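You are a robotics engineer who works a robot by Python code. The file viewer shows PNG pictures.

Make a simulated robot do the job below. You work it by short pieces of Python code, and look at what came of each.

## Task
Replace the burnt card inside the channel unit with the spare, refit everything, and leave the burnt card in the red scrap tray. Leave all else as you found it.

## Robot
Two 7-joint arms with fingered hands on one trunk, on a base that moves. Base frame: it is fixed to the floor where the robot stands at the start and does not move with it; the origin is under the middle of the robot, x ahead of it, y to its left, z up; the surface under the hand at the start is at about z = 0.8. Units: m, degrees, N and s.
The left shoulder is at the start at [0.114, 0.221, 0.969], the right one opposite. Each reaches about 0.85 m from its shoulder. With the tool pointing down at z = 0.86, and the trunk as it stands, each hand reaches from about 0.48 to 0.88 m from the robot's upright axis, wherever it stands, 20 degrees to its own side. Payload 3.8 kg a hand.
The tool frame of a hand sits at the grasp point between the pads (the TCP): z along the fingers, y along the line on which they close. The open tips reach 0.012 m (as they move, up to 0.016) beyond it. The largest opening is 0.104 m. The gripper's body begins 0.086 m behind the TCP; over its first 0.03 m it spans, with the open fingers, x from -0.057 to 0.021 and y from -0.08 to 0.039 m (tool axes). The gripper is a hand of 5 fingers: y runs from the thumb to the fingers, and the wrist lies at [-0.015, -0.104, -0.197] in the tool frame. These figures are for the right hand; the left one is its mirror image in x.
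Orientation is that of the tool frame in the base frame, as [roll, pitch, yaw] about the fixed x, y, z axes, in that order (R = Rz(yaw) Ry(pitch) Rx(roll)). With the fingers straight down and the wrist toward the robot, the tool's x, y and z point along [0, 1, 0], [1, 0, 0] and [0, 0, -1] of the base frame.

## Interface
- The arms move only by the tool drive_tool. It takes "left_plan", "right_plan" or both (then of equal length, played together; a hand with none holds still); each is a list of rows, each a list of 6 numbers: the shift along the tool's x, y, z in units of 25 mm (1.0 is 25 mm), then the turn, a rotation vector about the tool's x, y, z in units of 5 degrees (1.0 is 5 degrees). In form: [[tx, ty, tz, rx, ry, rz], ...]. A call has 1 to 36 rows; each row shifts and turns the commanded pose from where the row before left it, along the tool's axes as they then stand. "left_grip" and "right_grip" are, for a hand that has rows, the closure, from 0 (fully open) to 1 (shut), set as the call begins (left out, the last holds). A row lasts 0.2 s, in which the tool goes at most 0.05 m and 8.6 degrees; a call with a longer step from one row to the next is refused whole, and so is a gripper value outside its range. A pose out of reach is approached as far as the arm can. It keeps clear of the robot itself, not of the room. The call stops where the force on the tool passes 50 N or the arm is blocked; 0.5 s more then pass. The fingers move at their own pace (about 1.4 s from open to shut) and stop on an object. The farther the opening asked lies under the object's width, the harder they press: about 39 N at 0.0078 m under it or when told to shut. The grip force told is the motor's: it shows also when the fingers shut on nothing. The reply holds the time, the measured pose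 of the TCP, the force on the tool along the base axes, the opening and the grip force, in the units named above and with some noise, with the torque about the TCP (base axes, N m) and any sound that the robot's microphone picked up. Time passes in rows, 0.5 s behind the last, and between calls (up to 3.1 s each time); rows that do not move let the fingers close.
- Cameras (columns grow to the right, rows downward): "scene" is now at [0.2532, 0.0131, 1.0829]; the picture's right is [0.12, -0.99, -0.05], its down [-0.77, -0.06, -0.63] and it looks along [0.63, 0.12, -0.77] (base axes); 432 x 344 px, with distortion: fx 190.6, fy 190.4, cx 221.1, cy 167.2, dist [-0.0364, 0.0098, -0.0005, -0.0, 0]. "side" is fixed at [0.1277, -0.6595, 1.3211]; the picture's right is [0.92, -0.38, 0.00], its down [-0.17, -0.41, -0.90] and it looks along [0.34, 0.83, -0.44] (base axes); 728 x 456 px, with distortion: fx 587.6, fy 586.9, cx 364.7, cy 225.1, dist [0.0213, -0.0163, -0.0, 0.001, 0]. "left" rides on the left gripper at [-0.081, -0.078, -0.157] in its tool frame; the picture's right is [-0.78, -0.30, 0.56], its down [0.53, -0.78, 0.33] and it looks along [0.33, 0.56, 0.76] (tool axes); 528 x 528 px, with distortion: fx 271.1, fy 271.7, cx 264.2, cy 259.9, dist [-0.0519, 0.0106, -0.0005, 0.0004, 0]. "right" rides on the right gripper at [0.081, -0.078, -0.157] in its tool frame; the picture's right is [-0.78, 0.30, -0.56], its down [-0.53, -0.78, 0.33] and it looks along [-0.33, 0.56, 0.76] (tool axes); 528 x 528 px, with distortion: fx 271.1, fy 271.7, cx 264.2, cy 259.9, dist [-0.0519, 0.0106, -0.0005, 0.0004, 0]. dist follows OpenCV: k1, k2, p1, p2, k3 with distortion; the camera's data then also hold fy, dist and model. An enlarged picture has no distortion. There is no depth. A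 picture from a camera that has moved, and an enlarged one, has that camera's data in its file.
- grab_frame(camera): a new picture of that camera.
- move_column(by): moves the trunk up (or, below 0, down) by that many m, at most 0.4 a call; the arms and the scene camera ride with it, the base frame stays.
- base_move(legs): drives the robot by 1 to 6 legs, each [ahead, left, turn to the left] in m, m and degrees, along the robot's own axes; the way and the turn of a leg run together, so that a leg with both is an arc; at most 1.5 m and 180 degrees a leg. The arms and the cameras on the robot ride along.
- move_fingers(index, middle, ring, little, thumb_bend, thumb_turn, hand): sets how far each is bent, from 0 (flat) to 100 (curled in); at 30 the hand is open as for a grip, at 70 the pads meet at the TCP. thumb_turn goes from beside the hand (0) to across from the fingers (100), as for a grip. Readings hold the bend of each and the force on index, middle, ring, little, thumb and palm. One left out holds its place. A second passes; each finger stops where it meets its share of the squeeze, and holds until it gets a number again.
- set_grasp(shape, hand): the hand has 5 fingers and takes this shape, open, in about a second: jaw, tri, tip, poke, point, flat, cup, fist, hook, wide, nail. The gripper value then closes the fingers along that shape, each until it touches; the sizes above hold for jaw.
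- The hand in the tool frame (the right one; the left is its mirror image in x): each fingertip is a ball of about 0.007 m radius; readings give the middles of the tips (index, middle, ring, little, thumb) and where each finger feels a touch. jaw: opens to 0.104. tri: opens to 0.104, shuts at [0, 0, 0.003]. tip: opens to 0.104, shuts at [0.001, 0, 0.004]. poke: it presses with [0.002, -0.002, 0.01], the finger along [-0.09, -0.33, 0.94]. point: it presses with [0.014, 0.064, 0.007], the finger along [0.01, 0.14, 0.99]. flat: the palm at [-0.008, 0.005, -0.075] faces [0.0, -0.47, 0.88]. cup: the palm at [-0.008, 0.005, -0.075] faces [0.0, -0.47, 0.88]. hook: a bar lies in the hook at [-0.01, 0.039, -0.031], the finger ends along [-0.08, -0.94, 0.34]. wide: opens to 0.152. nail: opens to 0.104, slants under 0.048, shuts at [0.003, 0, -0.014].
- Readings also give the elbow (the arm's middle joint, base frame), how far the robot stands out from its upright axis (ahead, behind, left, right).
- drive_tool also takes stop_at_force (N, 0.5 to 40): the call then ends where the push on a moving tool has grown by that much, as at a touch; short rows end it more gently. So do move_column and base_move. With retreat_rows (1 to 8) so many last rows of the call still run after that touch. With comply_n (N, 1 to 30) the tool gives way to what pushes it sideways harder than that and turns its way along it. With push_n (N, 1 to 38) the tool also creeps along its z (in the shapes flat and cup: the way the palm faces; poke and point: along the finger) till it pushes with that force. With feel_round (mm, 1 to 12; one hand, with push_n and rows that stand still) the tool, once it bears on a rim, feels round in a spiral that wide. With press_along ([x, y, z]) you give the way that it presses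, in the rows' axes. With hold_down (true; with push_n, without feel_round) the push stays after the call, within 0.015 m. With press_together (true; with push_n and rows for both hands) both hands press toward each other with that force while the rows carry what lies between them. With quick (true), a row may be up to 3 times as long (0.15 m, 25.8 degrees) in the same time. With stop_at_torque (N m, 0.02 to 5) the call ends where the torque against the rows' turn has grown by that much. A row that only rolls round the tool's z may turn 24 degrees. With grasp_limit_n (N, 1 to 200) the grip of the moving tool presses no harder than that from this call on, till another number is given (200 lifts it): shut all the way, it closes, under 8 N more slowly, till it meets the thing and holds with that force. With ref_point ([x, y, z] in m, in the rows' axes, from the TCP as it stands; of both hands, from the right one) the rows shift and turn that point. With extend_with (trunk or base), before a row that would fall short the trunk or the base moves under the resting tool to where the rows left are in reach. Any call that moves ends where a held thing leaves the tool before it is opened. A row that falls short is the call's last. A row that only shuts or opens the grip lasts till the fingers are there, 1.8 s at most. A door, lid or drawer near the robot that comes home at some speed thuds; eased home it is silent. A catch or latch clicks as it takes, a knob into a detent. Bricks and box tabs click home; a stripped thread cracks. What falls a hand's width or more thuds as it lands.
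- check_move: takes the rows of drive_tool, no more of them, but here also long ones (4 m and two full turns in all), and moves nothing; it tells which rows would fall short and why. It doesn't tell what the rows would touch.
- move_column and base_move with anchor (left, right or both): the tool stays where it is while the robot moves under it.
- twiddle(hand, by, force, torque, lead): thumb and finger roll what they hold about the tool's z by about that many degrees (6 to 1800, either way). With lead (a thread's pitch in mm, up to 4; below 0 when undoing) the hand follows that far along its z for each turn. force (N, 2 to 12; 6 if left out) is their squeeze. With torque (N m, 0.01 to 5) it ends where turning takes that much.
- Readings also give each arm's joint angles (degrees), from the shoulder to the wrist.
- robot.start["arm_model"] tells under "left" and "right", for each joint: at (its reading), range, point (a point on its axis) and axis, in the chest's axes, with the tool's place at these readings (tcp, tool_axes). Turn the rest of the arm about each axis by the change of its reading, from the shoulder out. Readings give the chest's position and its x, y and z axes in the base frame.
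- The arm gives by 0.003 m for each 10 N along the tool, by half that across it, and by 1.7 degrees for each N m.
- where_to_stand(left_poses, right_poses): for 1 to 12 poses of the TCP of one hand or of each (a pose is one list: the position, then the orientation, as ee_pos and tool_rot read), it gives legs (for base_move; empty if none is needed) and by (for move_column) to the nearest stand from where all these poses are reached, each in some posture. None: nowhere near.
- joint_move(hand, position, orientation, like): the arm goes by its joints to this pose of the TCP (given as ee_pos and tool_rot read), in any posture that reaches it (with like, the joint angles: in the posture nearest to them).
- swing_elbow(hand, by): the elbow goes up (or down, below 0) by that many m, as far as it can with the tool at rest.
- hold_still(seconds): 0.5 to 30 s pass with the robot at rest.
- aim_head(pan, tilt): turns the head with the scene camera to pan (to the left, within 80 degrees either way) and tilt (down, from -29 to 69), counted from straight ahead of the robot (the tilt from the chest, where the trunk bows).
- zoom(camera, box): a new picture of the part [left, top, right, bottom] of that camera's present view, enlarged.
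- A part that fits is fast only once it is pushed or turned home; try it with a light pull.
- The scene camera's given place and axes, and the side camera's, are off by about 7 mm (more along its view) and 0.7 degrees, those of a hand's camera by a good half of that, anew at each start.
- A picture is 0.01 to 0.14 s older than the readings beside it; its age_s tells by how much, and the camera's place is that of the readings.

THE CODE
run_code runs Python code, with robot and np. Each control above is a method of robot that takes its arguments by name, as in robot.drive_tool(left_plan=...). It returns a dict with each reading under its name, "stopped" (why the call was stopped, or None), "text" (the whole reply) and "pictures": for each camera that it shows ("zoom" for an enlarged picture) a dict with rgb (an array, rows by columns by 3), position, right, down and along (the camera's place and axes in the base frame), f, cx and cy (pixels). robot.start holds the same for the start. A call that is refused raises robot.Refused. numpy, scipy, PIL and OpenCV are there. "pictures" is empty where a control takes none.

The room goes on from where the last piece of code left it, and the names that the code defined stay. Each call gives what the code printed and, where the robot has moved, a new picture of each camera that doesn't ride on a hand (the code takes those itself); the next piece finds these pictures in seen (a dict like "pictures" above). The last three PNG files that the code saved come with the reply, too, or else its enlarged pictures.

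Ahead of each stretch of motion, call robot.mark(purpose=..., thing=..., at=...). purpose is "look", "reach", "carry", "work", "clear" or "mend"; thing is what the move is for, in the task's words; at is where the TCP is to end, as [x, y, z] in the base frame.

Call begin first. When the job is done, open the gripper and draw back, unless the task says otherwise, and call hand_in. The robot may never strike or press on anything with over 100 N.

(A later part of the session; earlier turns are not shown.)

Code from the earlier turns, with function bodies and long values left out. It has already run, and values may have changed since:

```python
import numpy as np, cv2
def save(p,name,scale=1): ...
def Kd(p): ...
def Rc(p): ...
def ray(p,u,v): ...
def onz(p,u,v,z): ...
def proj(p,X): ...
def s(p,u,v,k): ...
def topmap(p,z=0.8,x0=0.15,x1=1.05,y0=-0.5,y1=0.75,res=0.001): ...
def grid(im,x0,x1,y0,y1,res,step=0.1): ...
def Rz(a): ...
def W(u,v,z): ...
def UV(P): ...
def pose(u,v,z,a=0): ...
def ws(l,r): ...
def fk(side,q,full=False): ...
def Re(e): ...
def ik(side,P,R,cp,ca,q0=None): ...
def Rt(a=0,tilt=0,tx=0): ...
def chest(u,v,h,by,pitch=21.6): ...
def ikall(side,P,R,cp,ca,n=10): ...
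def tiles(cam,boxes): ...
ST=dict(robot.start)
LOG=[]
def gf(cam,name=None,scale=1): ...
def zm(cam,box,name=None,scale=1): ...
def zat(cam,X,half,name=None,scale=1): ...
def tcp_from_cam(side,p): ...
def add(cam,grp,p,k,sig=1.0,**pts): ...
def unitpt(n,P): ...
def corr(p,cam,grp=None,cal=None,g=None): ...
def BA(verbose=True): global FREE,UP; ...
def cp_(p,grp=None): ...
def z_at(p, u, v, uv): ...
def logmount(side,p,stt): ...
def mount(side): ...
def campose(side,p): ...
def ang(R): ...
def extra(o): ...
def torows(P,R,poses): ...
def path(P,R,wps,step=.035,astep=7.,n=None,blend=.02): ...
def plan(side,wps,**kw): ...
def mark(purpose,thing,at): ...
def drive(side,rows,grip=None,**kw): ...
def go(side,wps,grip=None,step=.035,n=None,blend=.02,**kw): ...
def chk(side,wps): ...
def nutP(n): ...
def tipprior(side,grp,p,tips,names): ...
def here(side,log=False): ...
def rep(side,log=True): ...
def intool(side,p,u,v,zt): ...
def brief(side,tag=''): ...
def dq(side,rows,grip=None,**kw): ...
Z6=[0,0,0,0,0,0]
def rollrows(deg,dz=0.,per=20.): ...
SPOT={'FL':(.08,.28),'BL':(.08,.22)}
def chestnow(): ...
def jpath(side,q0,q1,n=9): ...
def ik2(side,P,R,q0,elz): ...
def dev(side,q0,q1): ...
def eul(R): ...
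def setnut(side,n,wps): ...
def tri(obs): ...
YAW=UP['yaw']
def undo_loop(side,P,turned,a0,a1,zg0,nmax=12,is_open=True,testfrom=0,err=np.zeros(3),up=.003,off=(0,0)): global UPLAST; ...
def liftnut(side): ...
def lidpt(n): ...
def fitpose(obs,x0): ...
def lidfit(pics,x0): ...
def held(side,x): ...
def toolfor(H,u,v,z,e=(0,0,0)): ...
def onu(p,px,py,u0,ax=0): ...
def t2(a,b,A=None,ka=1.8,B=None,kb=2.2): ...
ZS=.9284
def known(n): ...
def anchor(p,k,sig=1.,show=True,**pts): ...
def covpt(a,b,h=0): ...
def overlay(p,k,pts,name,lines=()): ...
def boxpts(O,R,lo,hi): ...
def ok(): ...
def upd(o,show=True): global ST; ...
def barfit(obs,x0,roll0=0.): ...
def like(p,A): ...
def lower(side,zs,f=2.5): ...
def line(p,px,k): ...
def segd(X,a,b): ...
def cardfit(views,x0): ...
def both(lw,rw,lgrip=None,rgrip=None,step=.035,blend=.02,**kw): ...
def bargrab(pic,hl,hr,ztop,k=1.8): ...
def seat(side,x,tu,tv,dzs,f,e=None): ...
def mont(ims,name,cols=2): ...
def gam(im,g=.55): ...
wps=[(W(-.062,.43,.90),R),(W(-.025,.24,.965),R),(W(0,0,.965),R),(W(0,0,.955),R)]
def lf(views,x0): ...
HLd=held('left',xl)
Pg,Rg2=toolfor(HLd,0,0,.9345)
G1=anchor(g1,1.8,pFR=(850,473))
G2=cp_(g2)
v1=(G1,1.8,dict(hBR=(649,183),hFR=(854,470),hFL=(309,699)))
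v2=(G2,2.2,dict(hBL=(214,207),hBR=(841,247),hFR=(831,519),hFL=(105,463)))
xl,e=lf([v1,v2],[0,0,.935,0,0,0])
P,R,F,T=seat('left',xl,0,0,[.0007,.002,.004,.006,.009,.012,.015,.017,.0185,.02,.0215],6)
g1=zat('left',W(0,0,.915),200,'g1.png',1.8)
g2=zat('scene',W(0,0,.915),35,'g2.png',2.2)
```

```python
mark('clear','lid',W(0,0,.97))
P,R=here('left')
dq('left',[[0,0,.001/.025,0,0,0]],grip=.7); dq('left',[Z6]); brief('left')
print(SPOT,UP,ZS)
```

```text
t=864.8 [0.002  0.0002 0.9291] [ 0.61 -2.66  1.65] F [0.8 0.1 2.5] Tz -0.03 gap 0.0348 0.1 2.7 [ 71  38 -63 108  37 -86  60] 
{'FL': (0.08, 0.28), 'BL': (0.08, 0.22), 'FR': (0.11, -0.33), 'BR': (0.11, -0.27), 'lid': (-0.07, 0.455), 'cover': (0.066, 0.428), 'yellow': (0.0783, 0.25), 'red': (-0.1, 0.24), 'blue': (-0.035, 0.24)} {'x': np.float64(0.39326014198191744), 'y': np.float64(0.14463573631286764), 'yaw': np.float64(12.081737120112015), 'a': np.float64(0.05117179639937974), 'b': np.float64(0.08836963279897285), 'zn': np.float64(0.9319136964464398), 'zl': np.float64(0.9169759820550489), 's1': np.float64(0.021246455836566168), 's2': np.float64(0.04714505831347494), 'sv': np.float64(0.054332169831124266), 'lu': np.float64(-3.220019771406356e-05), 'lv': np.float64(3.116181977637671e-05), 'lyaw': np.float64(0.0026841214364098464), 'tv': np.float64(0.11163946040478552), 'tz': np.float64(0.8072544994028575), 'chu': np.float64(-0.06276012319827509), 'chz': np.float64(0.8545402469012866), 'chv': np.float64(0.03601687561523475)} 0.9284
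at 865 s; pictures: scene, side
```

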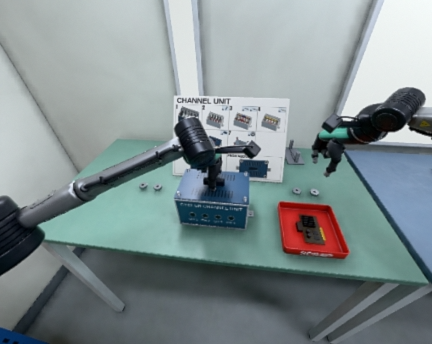

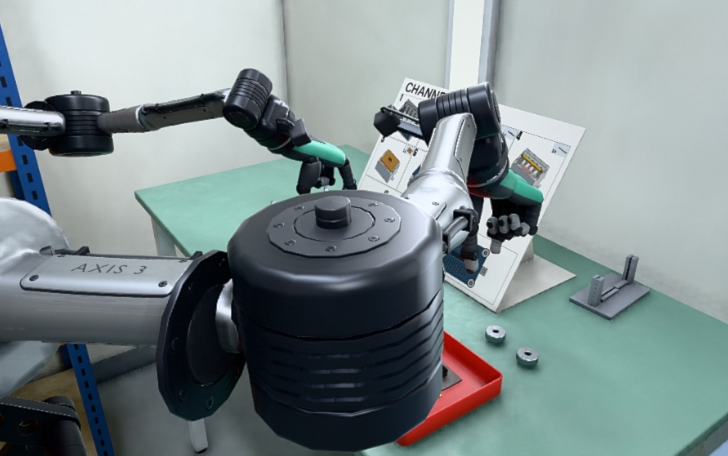

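```python
P,R=here('left')
mark('reach','thumb nut (front left)',W(.078,.2796,.813))
go('left',[(P+[0,0,.045],R),(W(.05,.2,.96),Rt(15))],blend=.02); ok()
o=upd(robot.set_grasp(shape='tip',hand='left'),False)
g2=zat('scene',W(0,0,.915),33,'g2.png',2.2)
g4=zat('scene',W(.078,.25,.815),15,'g4.png',2.2)
RN=lambda a: Rt(a)@Re([-1,0,0])
chk('left',[(W(.078,.2796,.87),RN(25)),(W(.078,.2796,.813),RN(25)),(W(.03,.2,.96),RN(25)),(W(-.0512,.0884,.95),RN(25)),(W(-.0512,.0884,.93),RN(25)),(W(-.0512,.0884,.93),RN(-30)),(W(-.0512,.0884,.93),RN(-85))])
go('left',[(W(.078,.2796,.875),RN(25)),(W(.078,.2796,.83),RN(25))],grip=.58); ok()
g1=zat('left',W(.078,.2796,.82),60,'g1.png',1.8)
```

```text
>> left joints allow a turn about the tool's z of: [110.0, -120.0]
left t=867.1 at [0.0494 0.2006 0.9589] read- [0.8 0.2 0.7] fk- [ 0.4 -0.7  0.6] att [ 0.05 -0.08 14.68] F [ 0.3 -0.1  0.9] T [0.01 0.03 0.  ] gap 0.0322 0.1 [0.0, 0.0, 0.0, 0.0, 0.1, 0.1] q [ 72  54 -54  96  48 -80  48] stop None
every row is in reach
left fingertips at the last pose, as now bent (base frame): [[0.343, 0.164, 0.93], [0.333, 0.227, 0.978], [0.347, 0.234, 0.986], [0.359, 0.239, 0.992], [0.308, 0.276, 0.928]]
  >> left joints allow a turn about the tool's z of: [80.0, -80.0]
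left t=870.8 at [0.0785 0.2801 0.8296] read- [ 1.  -0.3  0.6] fk- [-0.2 -2.6  0.4] att [ 0.16 -1.17 25.05] F [-0.8 -0.2  0.9] T [-0.02  0.04  0.02] gap 0.043 0.1 [0.1, 0.0, 0.0, 0.0, 0.1, 0.1] q [ 61  52 -56  79  38 -64  53] stop None
at 871 s; pictures: scene, side, g2.png, g4.png, g1.png
```

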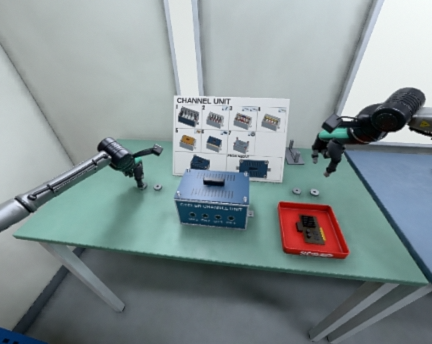

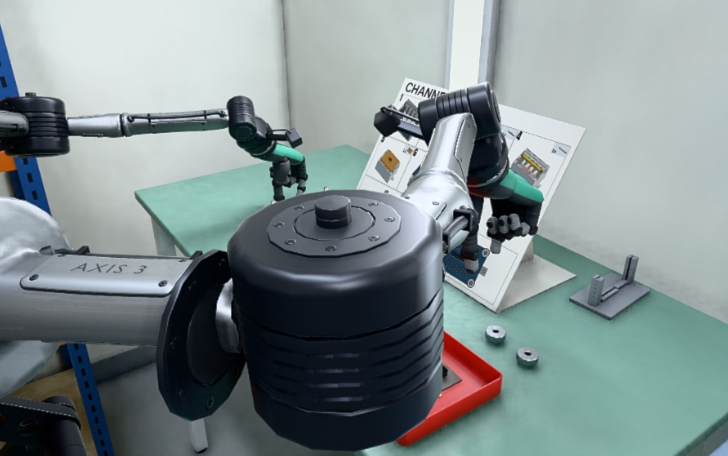

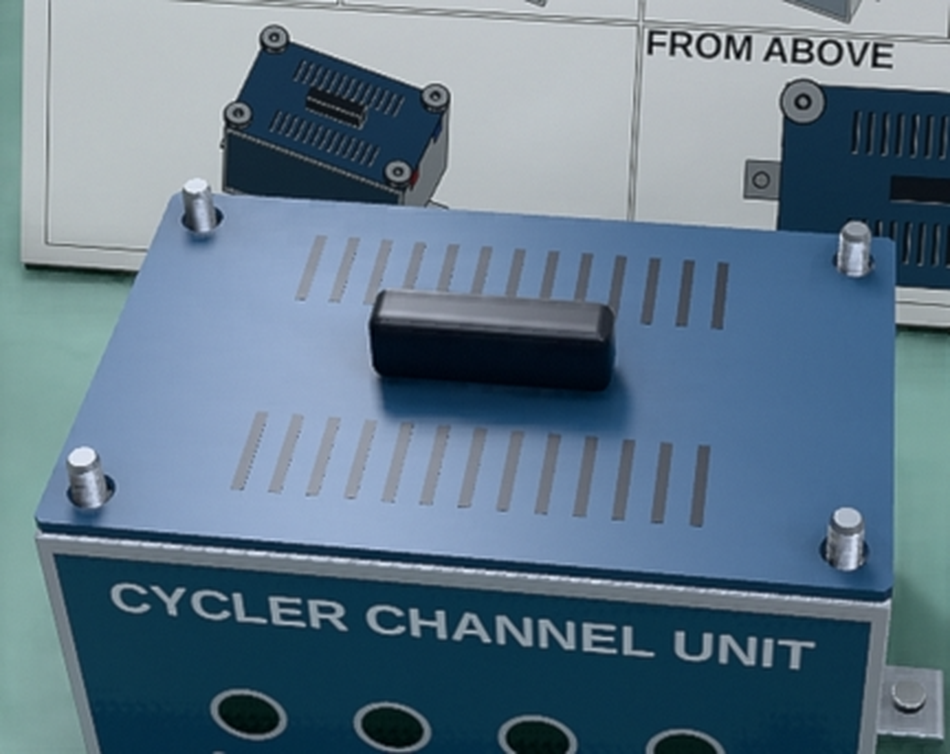

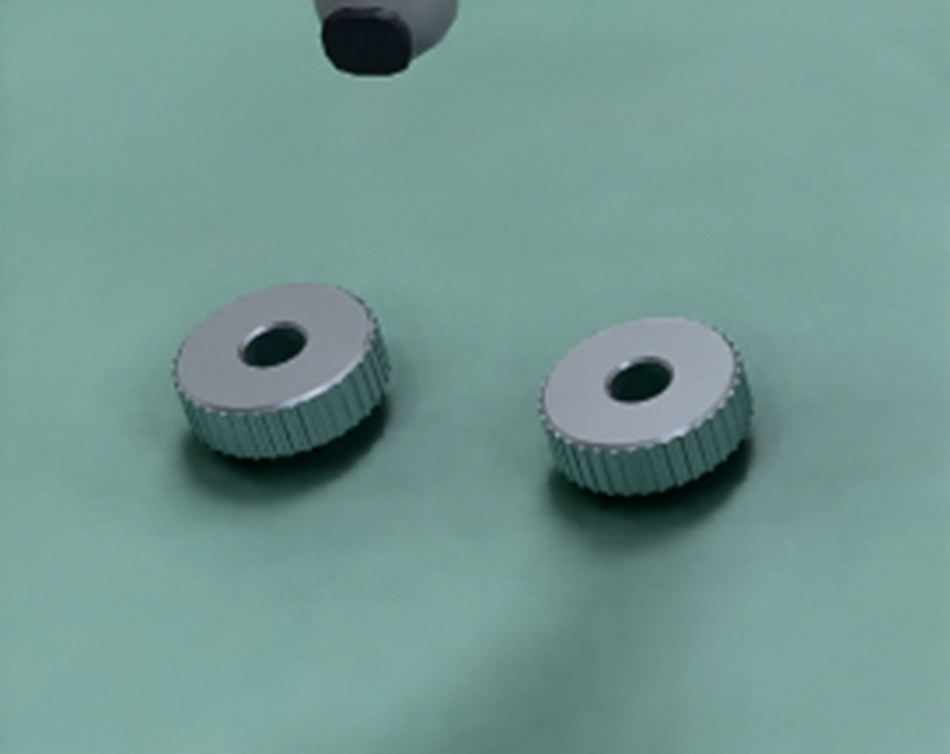

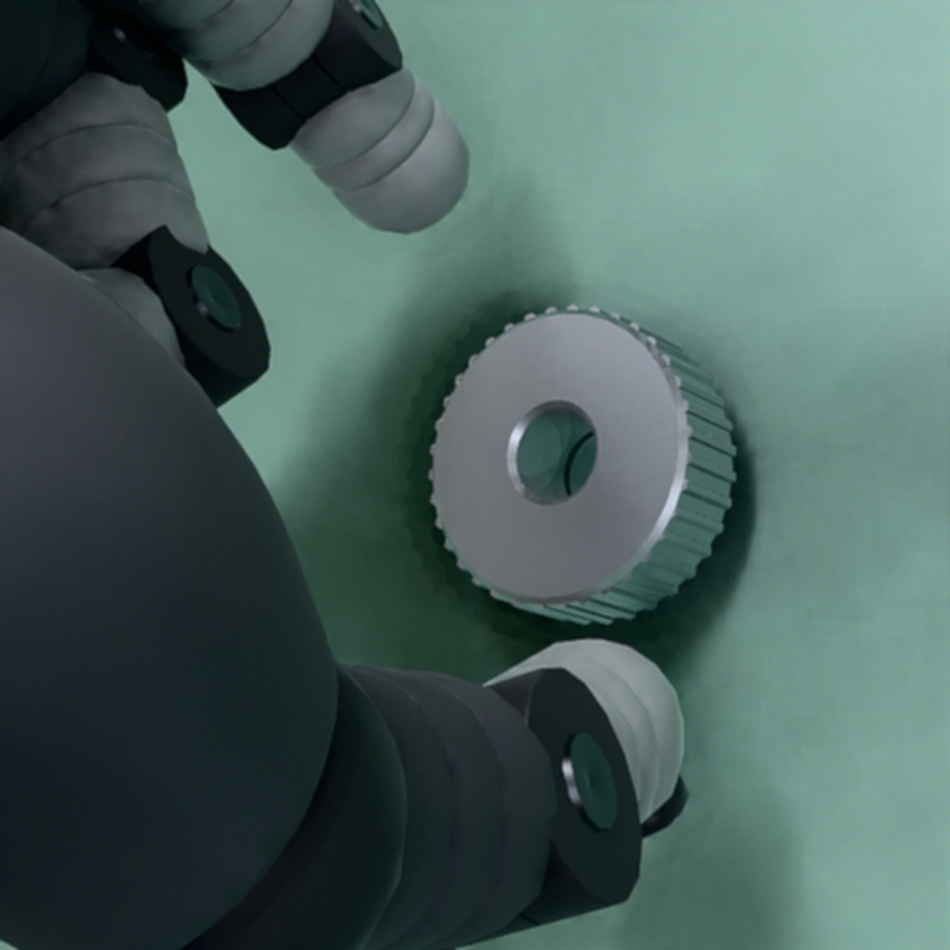

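```python
G1=cp_(g1);G4=cp_(g4)
print(t2((553,452),(273,345),G1,1.8,G4,2.2),UV(onz(*s(G4,273,345,2.2),.816)),UV(onz(*s(G4,640,379,2.2),.816)),UV(onz(*s(G1,553,452,1.8),.816)))
def nutgrab(side,pic,px,ztop=.816,k=1.8):
    P,R=here(side); Pc,Rcam=campose(side,pic)
    m=onz(*s(cp_(pic),*px,k),ztop); d=m-Pc; d[2]=ztop-.003-P[2]; print('nut',UV(m),'off',np.round(Rz(YAW).T@d*1e3,1))
    dq(side,torows(P,R,[(P+np.r_[d[:2]*min(1,t*1.8),d[2]*t],R) for t in (.25,.6,.87,1)])); brief(side,'down')
    p=zat(side,m,50,'n1.png',1.8); P,R=here(side)
    return p
n1=nutgrab('left',g1,(553,452))
```

```text
(array([0.0756, 0.2777, 0.8188]), [0.2, 0.2]) [0.0783 0.2795 0.816 ] [0.077  0.2223 0.816 ] [0.0763 0.2797 0.816 ]
nut [0.0763 0.2797 0.816 ] off [ -1.2  -0.7 -16.6]
down t=872.0 [0.0766 0.2783 0.8149] [ 0.16 -1.23 25.04] F [-0.5  0.2 -0.6] Tz -0.02 gap 0.043 0.1 0.0 [ 61  52 -58  78  38 -62  54]
at 872 s; pictures: scene, side, n1.png
```

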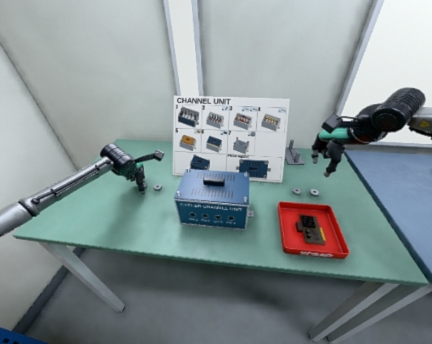

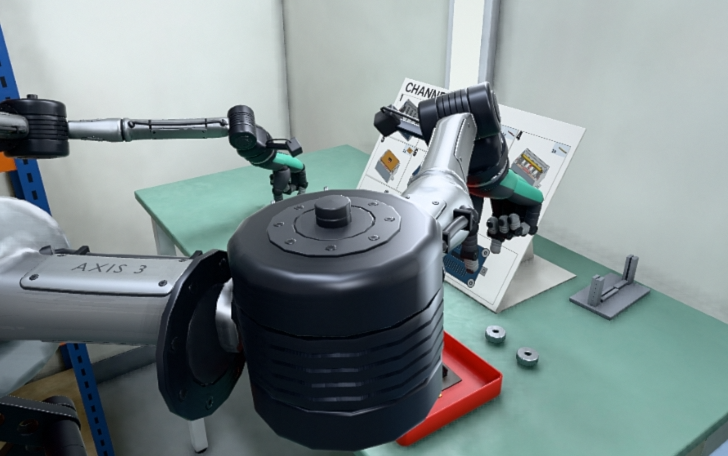

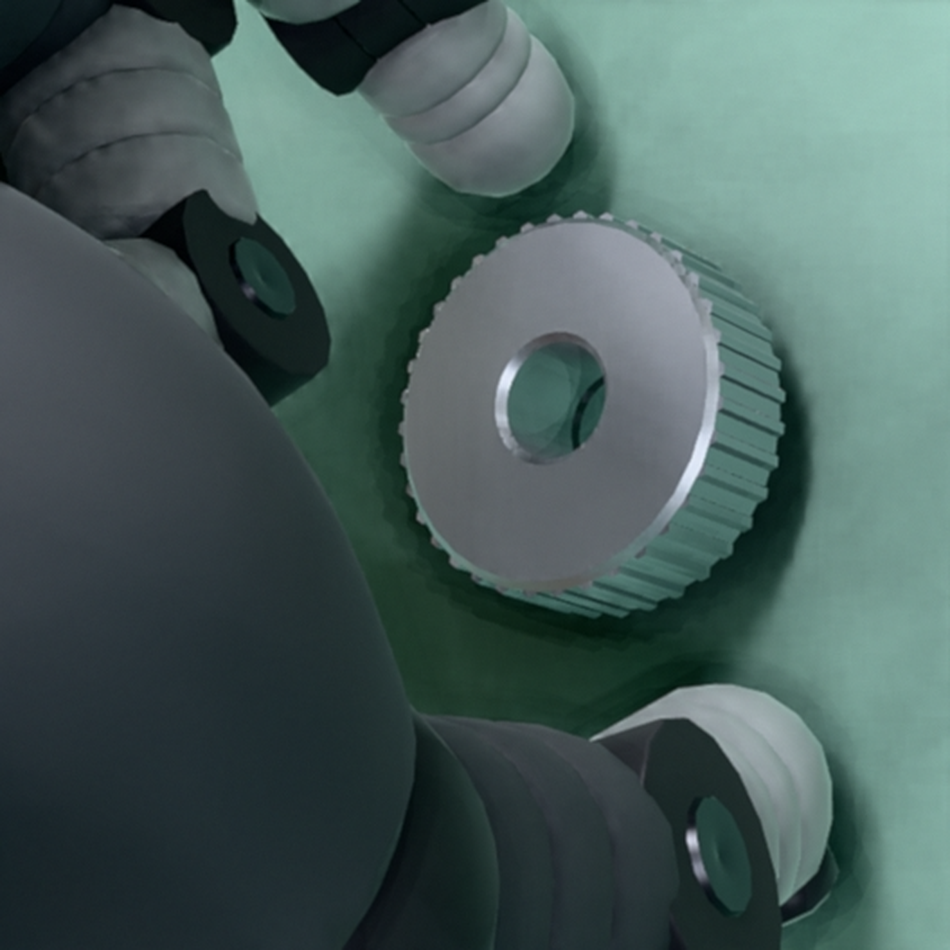

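```python
def nutclose(side,pic,px,ztop,k=1.8):
    P,R=here(side); T=intool(side,*s(pic,*px,k),P[2]-ztop); print('nut in tool',np.round(T*1e3,1))
    dz=P[2]-(ztop-.003)
    if abs(T[0])>.0008 or abs(T[1])>.002 or abs(dz)>.001: dq(side,[[T[0]/.025,T[1]/.025,dz/.025,0,0,0]])
    dq(side,[Z6],grip=1,grasp_limit_n=9); brief(side,'grip'); print(ST.get(side+'_touch'))
    assert .016<ST[side+'_finger_gap']<.034
def stud(n,z): return W(UP['a']*(1 if n[0]=='B' else -1),UP['b']*(1 if n[1]=='L' else -1),z)
nutclose('left',n1,(551,398),.8178)
mark('carry','thumb nut (front left)',stud('FL',.935))
P,R=here('left')
go('left',[(P+[0,0,.06],R),(W(.03,.2,.955),RN(25)),(stud('FL',.962),RN(25)),(stud('FL',.947),RN(25))],blend=.025); ok()
n1=zat('left',stud('FL',.937),55,'n1.png',1.8)
n2=zat('scene',stud('FL',.935),15,'n2.png',2.2)
g2=zat('scene',W(0,0,.92),35,'g2.png',2.2)
```

```text
nut in tool [ 0.3  0.2 -2.9]
grip t=873.7 [0.0765 0.2783 0.8147] [ 0.16 -1.22 25.03] F [0.5 1.2 0.2] Tz -0.03 gap 0.022 8.4 8.4 [ 61  52 -58  78  38 -62  54] 
[[-0.0008, 0.0124, 0.0032], None, None, None, [0.0011, -0.0138, 0.0028]]
  >> left_touch: [[0.0004, 0.0119, 0.0034], -, -, -, [-0.0003, -0.0141, 0.0027]] | left joints allow a turn about the tool's z of: [240.0, -100.0]
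left t=876.6 at [-0.0514  0.0889  0.9471] read- [-0.5 -0.5  1. ] fk- [0.2 0.2 0.9] att [-0.27 -0.84 25.05] F [ 0.2 -0.  -1. ] T [ 0.02  0.07 -0.01] gap 0.0213 8.3 [8.2, 0.0, 0.1, 0.1, 8.2, 0.1] q [  69   49  -58  120   39 -102   79] stop None
at 877 s; pictures: scene, side, n1.png, n2.png, g2.png
```

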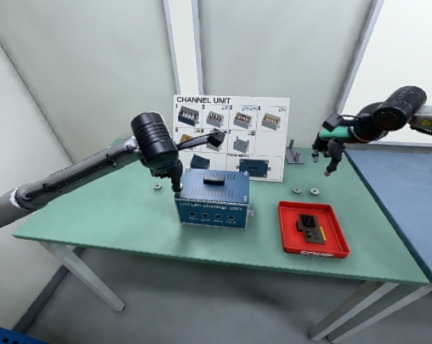

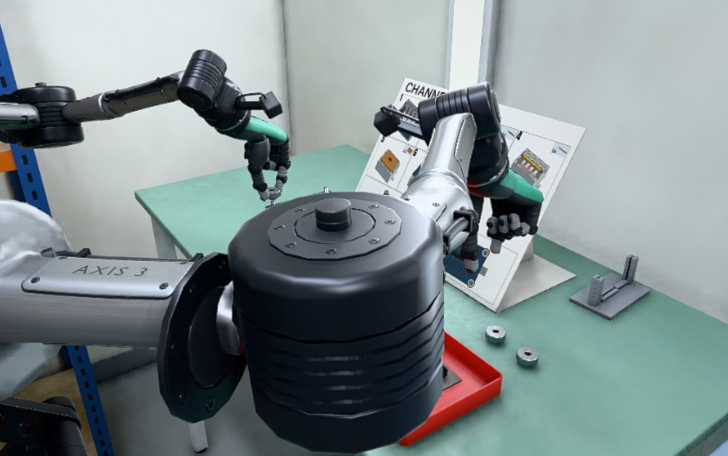

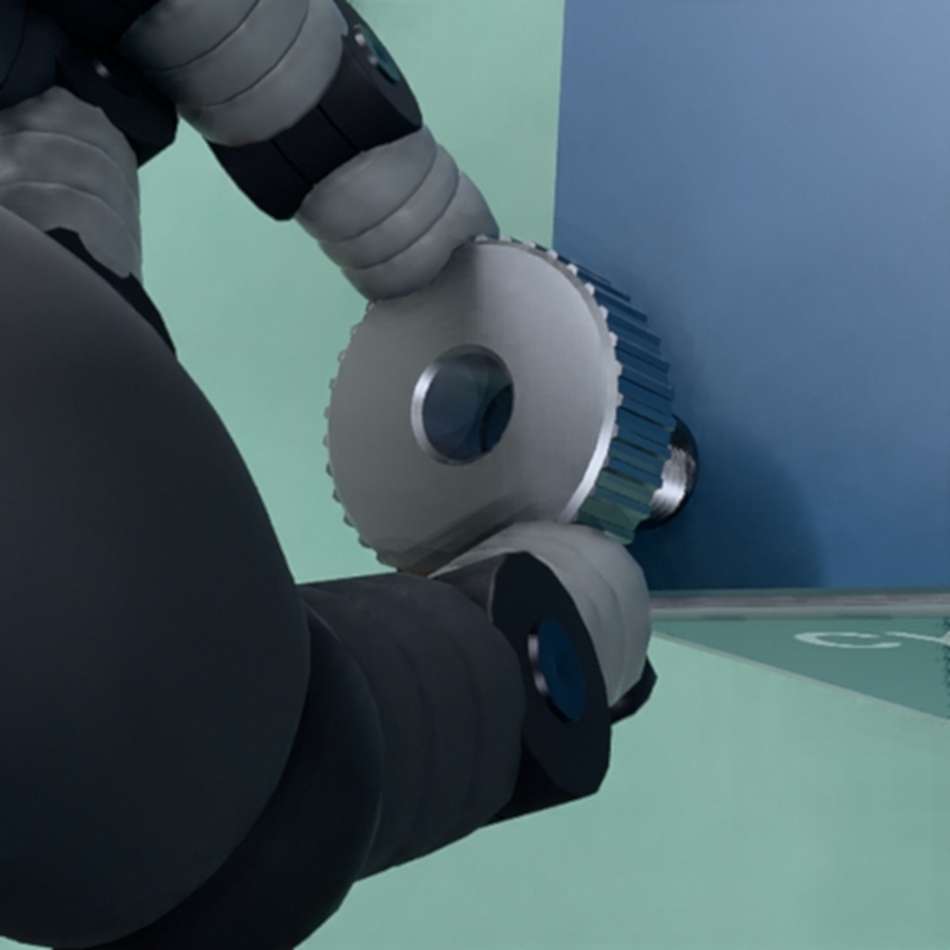

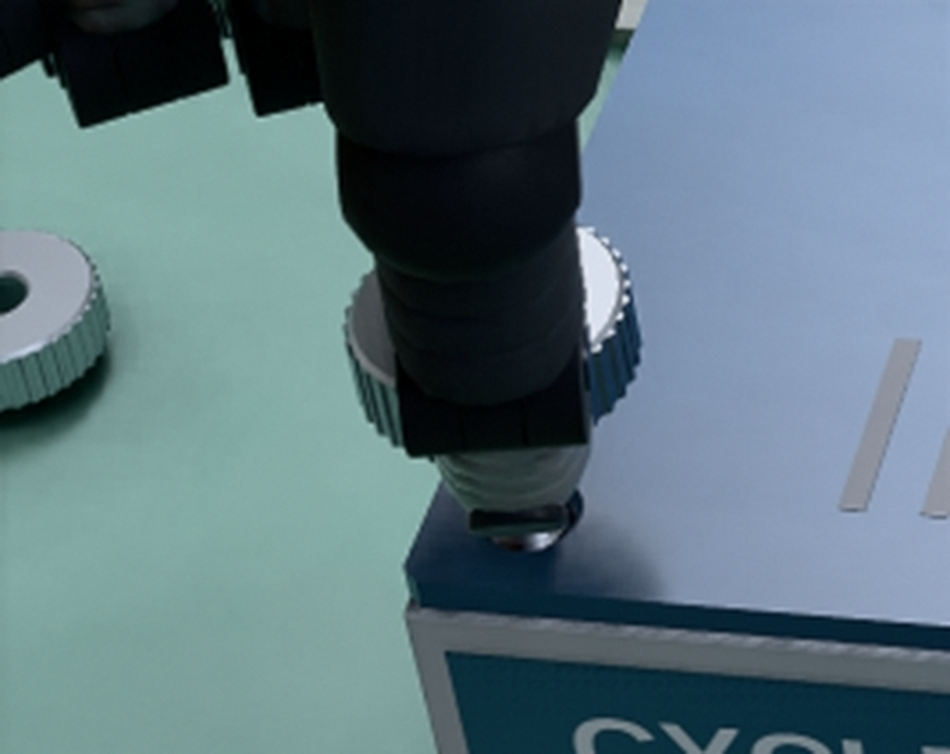

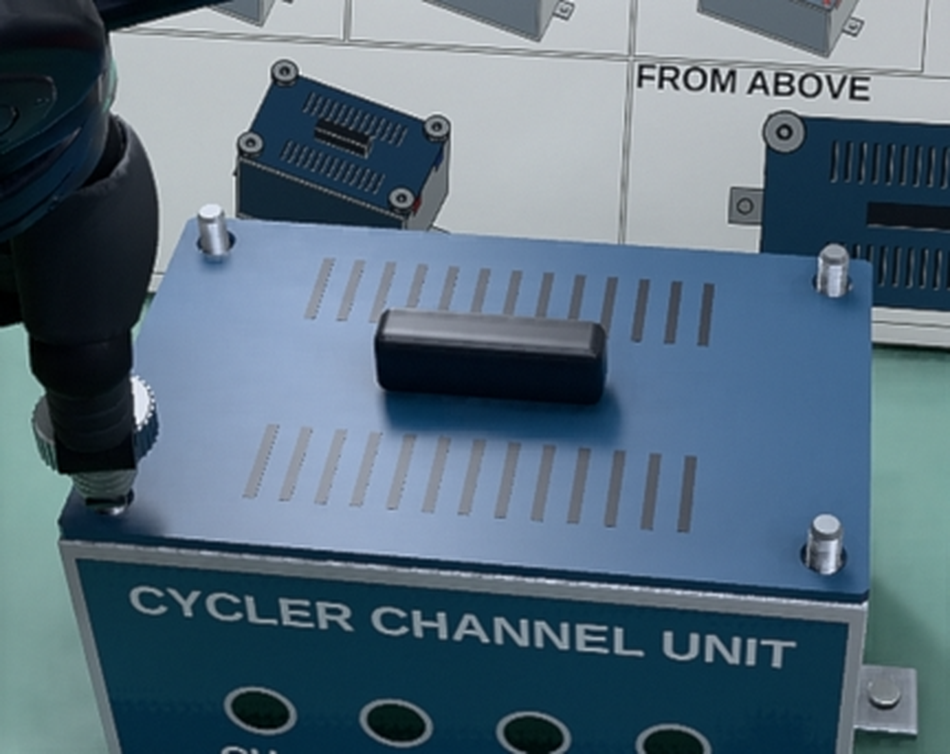

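```python
g1=gf('left','g1.png',1.8)
G2=anchor(g2,2.2,pBL=(210,212),pBR=(834,252),pFR=(826,523)); N2=like(n2,G2); N1=cp_(n1)
print(t2((463,404),(488,303),N1,1.8,N2,2.2))
Pc,Rcam=campose('left',n1); print(UV(Pc),[np.round(intool('left',*s(n1,463,404,1.8),z)*1e3,1) for z in(-.002,-.003,-.004)])
def circ(O,r,n=36,R=np.eye(3)): return [O+R@np.array([r*np.cos(t),r*np.sin(t),0]) for t in np.arange(n)*2*np.pi/n]
T=intool('left',*s(n1,463,404,1.8),-.003); O=Pc+Rcam@T
overlay(N1,1.8,circ(O,.0145)+circ(O-[0,0,.009],.0145)+circ(stud('FL',.917),.005,18)+circ(stud('FL',.917),.003,12),'n1o.png')
overlay(N2,2.2,circ(O,.0145)+circ(O-[0,0,.009],.0145)+circ(stud('FL',.917),.005,18),'n2o.png'); print(UV(O))
```

```text
anchor before [0.3 0.4 0.5 0.6 0.4 0.9] after [-0.1 -0.1  0.1 -0.1  0.   0.2] [-0.2 -0.1 -0. ] [-0.01  0.02 -0.02]
(array([-0.0527,  0.0867,  0.9495]), [0.3, 0.3])
[-0.0509  0.0894  0.946 ] [array([-0.7, -1.8, -2. ]), array([-1.2, -2.3, -3. ]), array([-1.7, -2.8, -4. ])]
[-0.0525  0.0874  0.949 ]
at 877 s; pictures: g1.png, n1o.png, n2o.png
```

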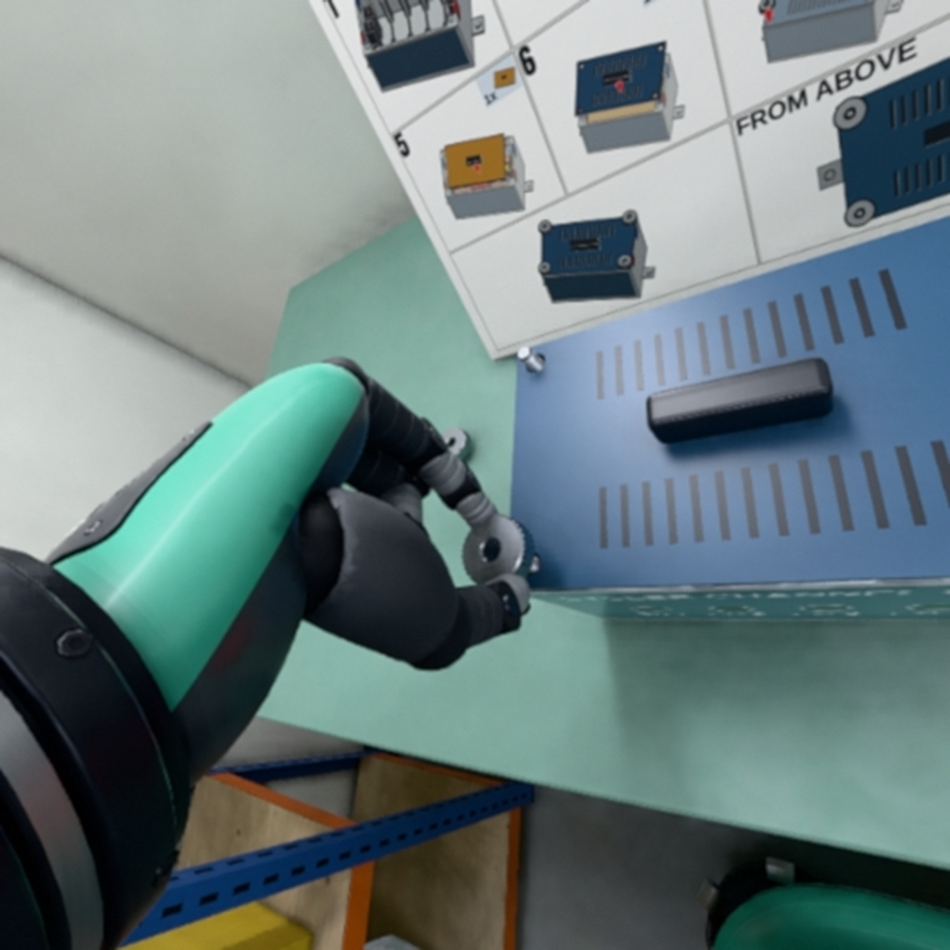

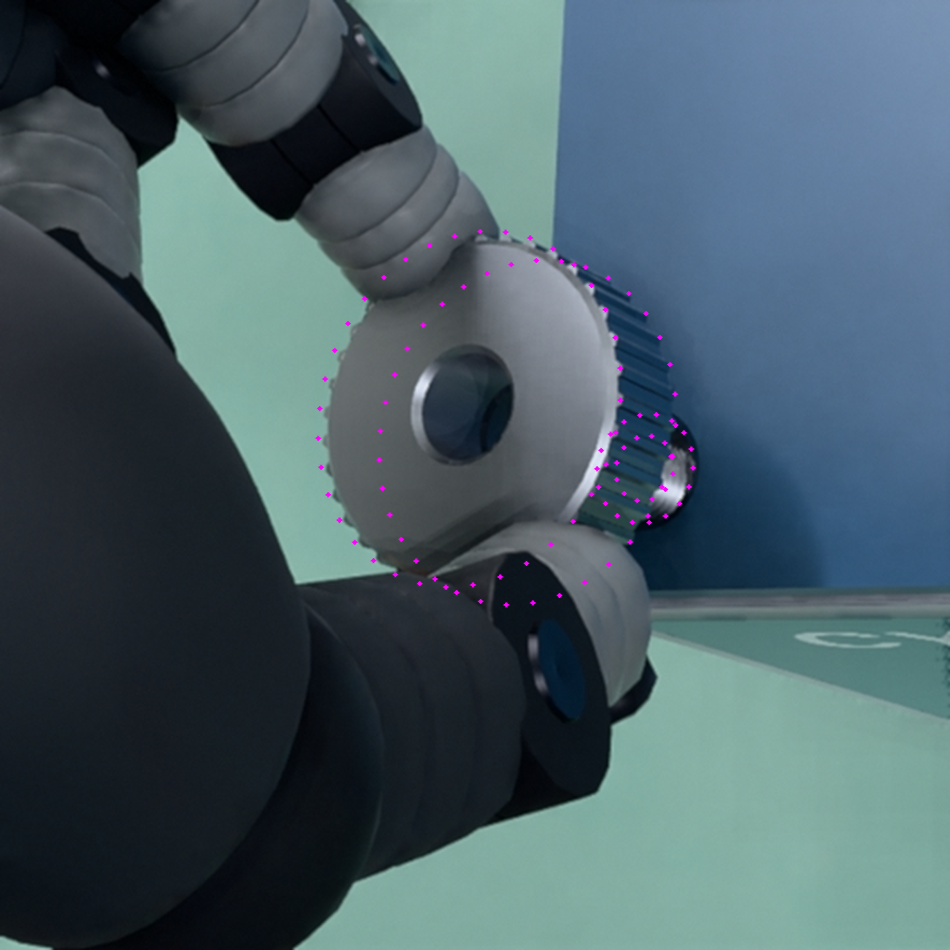

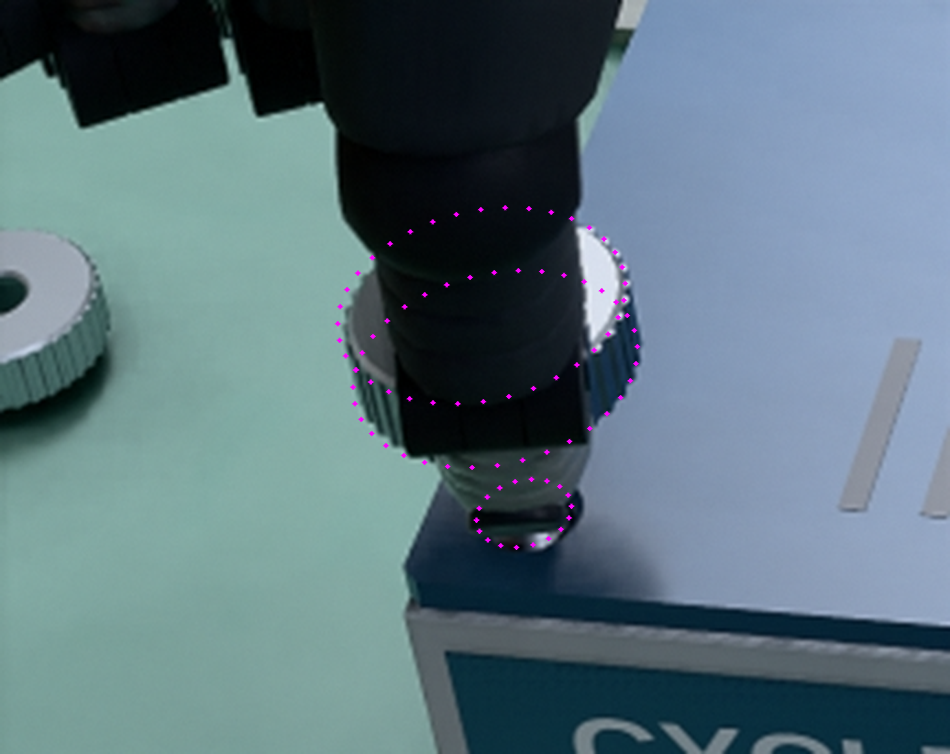

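```python
def nutdown(side,n,pos,depth=.015):
    P,R=here(side); d=stud(n,0)-W(pos[0],pos[1],0); print('shift',np.round(Rz(YAW).T@d*1e3,1))
    zs=[.001,.003,.0045,.006,.0075,.009,.0105,.012,.0135,.015,.0165]
    dq(side,torows(P,R,[(P+d*min(1,(i+1)/1.5)-[0,0,z],R) for i,z in enumerate(zs) if z<=depth+1e-6]),stop_at_force=3.2)
    P1,R1,F,T=brief(side,'down'); print('sank',round((P[2]-P1[2])*1e3,1),'nut top',round(pos[2]-(P[2]-P1[2]),4)); return P1
mark('work','thumb nut (front left)',stud('FL',.9295))
P1=nutdown('left','FL',(-.0526,.087,.9493))
n1=zat('left',stud('FL',.93),55,'n1.png',1.8)
n2=zat('scene',stud('FL',.93),15,'n2.png',2.2)
```

```text
shift [1.4 1.4 0. ]
  >> stopped in row 7 (left hand): the force on the tool changed by as much as was asked; the commanded pose now lies on the row's line, as far along as the tool got
down t=878.4 [-0.049   0.0889  0.942 ] [-0.3  -0.79 25.07] F [-0.7 -1.3  1. ] Tz -0.01 gap 0.0213 7.6 9.0 [  68   49  -58  120   38 -101   79] stopped in row 7 (left hand): the force on the tool changed by as much as was asked; the commanded pose now lies on the row's line, as far along as the tool got
sank 5.1 nut top 0.9442
at 878 s; pictures: scene, side, n1.png, n2.png
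```

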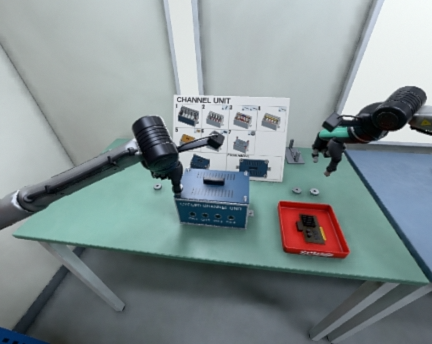

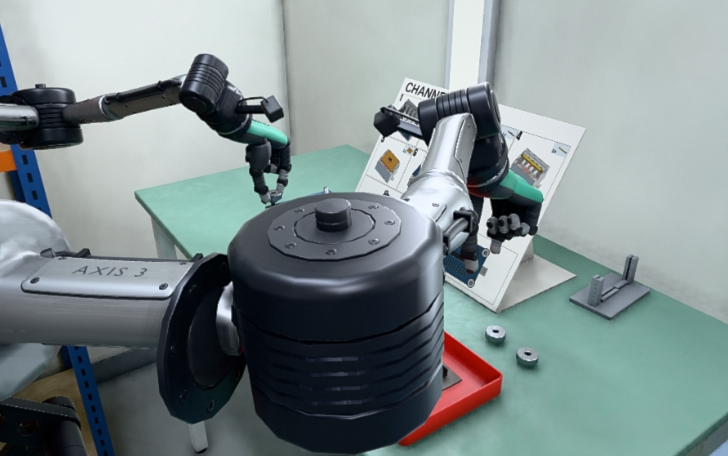

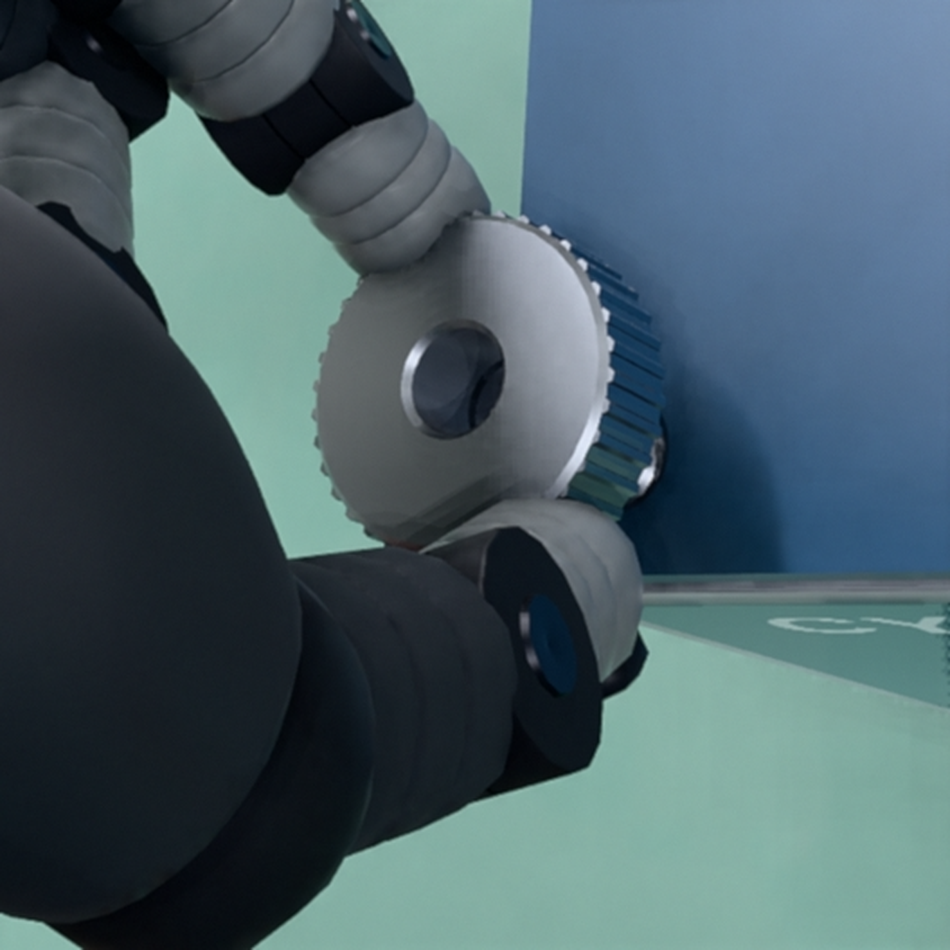

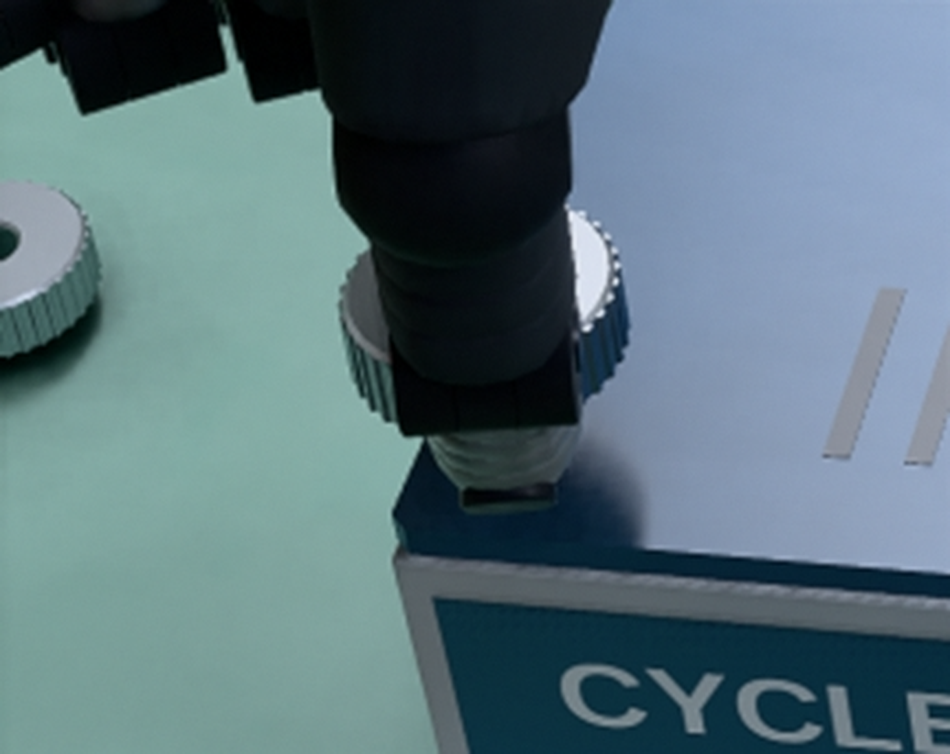

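```python
g2=zat('scene',W(0,0,.92),35,'g2.png',2.2)
N1=cp_(n1); Pc,Rcam=campose('left',n1); T=intool('left',*s(n1,453,379,1.8),-.003); O=Pc+Rcam@T; print(np.round(T*1e3,1),UV(Pc),UV(O))
g1=zat('left',W(0,.08,.925),95,'g1.png',1.8)
for i,l in enumerate(LOG):
    if 'left_ee_pos' in l and i<150:
        a=UV(np.array(l['left_ee_pos']))
        if abs(a[0]-.0512)<.006 and abs(a[1]-.0884)<.006 and l['left_finger_force']>3: print(i,l['clock'],a,l['left_contact_force'],l.get('left_mean force'),l['left_finger_gap'],l.get('left_touch'))
```

```text
[-1.1 -2.3 -3. ] [-0.0493  0.0894  0.9418] [-0.0509  0.0875  0.9448]
43 270.1 [0.0514 0.089  0.93  ] [0.1, -0.8, 0.2] None 0.0242 [[-0.0024, 0.0139, 0.0042], None, None, None, [0.0008, -0.013, 0.0018]]
44 271.7 [0.0508 0.0887 0.9318] [-1.8, -0.4, -0.2] None 0.0225 [[-0.0006, 0.0134, 0.0035], None, None, None, [-0.0001, -0.014, 0.0031]]
46 278.0 [0.0511 0.0887 0.932 ] [-1.4, 0.6, -0.3] None 0.0235 [[0.0015, 0.0128, 0.004], None, None, None, [-0.0005, -0.0139, 0.0031]]
48 284.7 [0.0508 0.0886 0.9316] [-1.1, 0.9, 1.2] None 0.0205 [[0.0012, 0.0133, 0.0038], None, None, None, [0.0, -0.0123, 0.0034]]
50 290.9 [0.052  0.0892 0.9299] [0.5, 2.1, -0.3] None 0.0201 [[-0.0012, 0.012, 0.0051], None, None, None, [0.0007, -0.0151, 0.0027]]
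52 297.0 [0.0511 0.0873 0.9311] [-1.2, 0.8, -0.3] None 0.0228 [[0.0009, 0.0133, 0.0041], None, None, None, [0.0005, -0.0143, 0.0025]]
54 303.5 [0.0512 0.0887 0.9307] [-0.4, -1.0, 0.5] None 0.0201 [[0.0, 0.0136, 0.0035], None, None, None, [0.0008, -0.0132, 0.0029]]
56 309.4 [0.0516 0.0886 0.9305] [-1.7, -1.4, 0.7] None 0.0223 [[-0.0007, 0.013, 0.0043], None, None, None, [0.0009, -0.0132, 0.0027]]
58 315.5 [0.0494 0.0881 0.931 ] [-1.0, -0.5, 0.6] None 0.0228 [[0.0001, 0.0137, 0.0042], None, None, None, [-0.0021, -0.0139, 0.0027]]
60 321.8 [0.0511 0.0882 0.931 ] [1.5, -1.8, 0.6] None 0.0198 [[-0.0001, 0.0112, 0.0032], None, None, None, [-0.0001, -0.0149, 0.0023]]
62 327.9 [0.0505 0.0878 0.9309] [-1.1, 0.4, 0.1] None 0.0228 [[-0.0022, 0.0125, 0.0042], None, None, None, [0.0018, -0.0139, 0.003]]
64 334.2 [0.0511 0.0879 0.9314] [3.2, 0.3, 0.7] None 0.0208 [[0.0008, 0.0129, 0.0034], None, None, None, [-0.0012, -0.0142, 0.003]]
66 340.2 [0.0523 0.088  0.932 ] [1.4, 1.2, 1.0] None 0.0216 [[-0.0001, 0.0117, 0.0042], None, None, None, [0.0008, -0.0139, 0.0031]]
68 346.2 [0.052  0.0879 0.9337] [2.2, 1.0, 0.4] None 0.0193 [[-0.0004, 0.0134, 0.0043], None, None, None, [0.0015, -0.0149, 0.0029]]
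70 352.8 [0.0515 0.0884 0.9359] [-1.0, -0.1, -0.6] [-0.07, 0.12, -0.44] 0.0206 [[0.0003, 0.0136, 0.0045], None, None, None, [-0.0024, -0.0143, 0.0031]]
71 354.2 [0.0519 0.0893 0.9486] [0.7, -0.7, -0.6] None 0.0209 [[0.0013, 0.0131, 0.0044], None, None, None, [-0.0004, -0.0139, 0.0029]]
at 878 s; pictures: g2.png, g1.png
```

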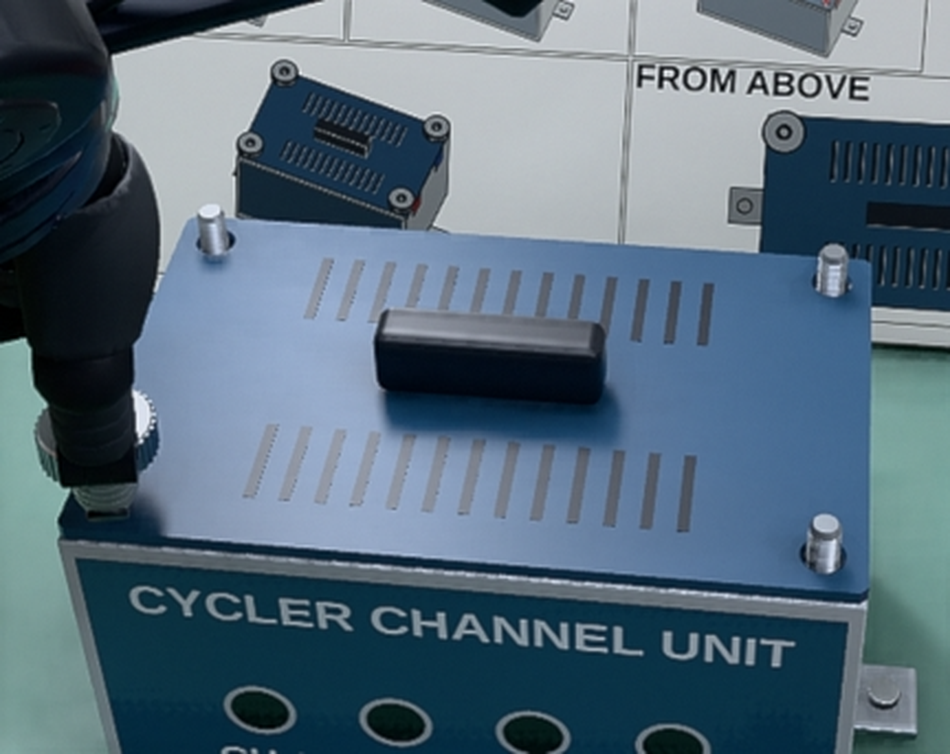

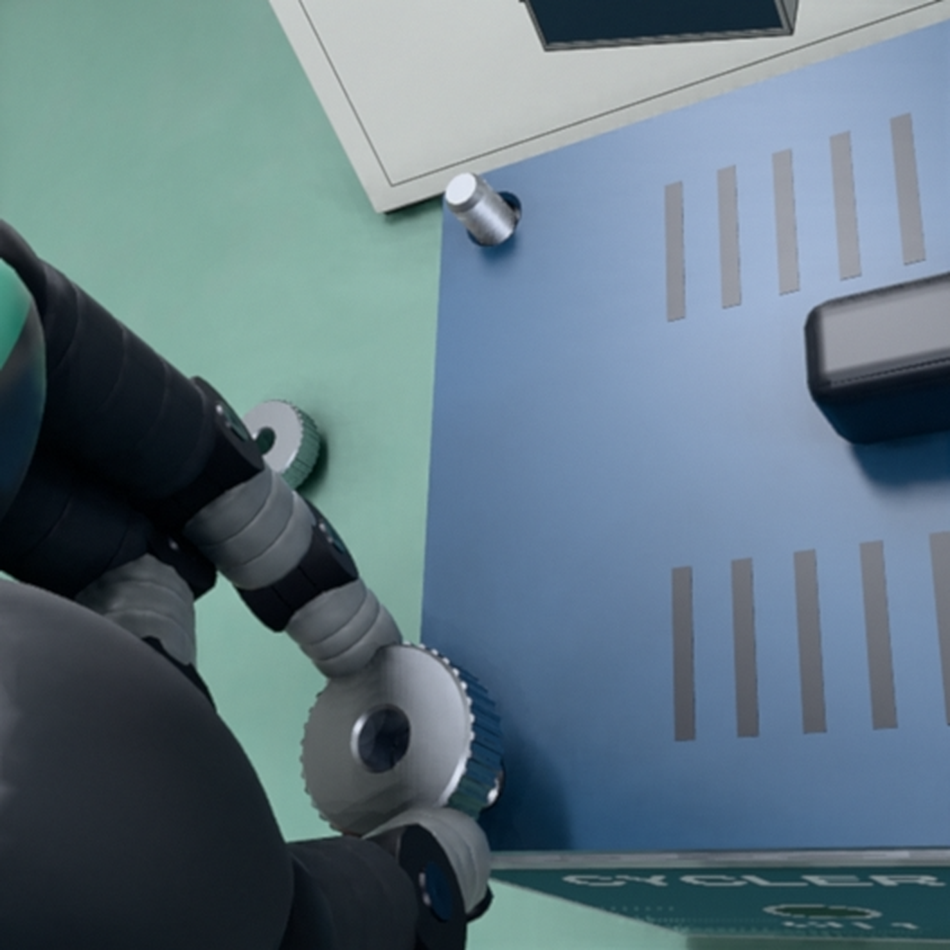

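```python
N2=like(n2,G2)
G1=anchor(g1,1.8,pBL=(461,191)); N1b=like(n1,G1)
print(t2((453,379),(480,281),N1b,1.8,N2,2.2),t2((453,379),(480,281),N1,1.8,N2,2.2))
for z in (.9434,.9444,.9454): print(z,UV(onz(*s(N2,480,281,2.2),z)),UV(onz(*s(N1b,453,379,1.8),z)))
```

```text
anchor before [1.2 0.2] after [0.1 0. ] [ 0.  -0.2 -0.2] [-0.02  0.01 -0.01]
(array([-0.0507,  0.0878,  0.9435]), [0.1, 0.1]) (array([-0.0507,  0.0879,  0.9437]), [0.3, 0.3])
0.9434 [-0.0507  0.0877  0.9434] [-0.0506  0.088   0.9434]
0.9444 [-0.0517  0.0873  0.9444] [-0.0509  0.0873  0.9444]
0.9454 [-0.0527  0.0868  0.9454] [-0.0512  0.0866  0.9454]
at 878 s; pictures: none, as the robot has not moved
```

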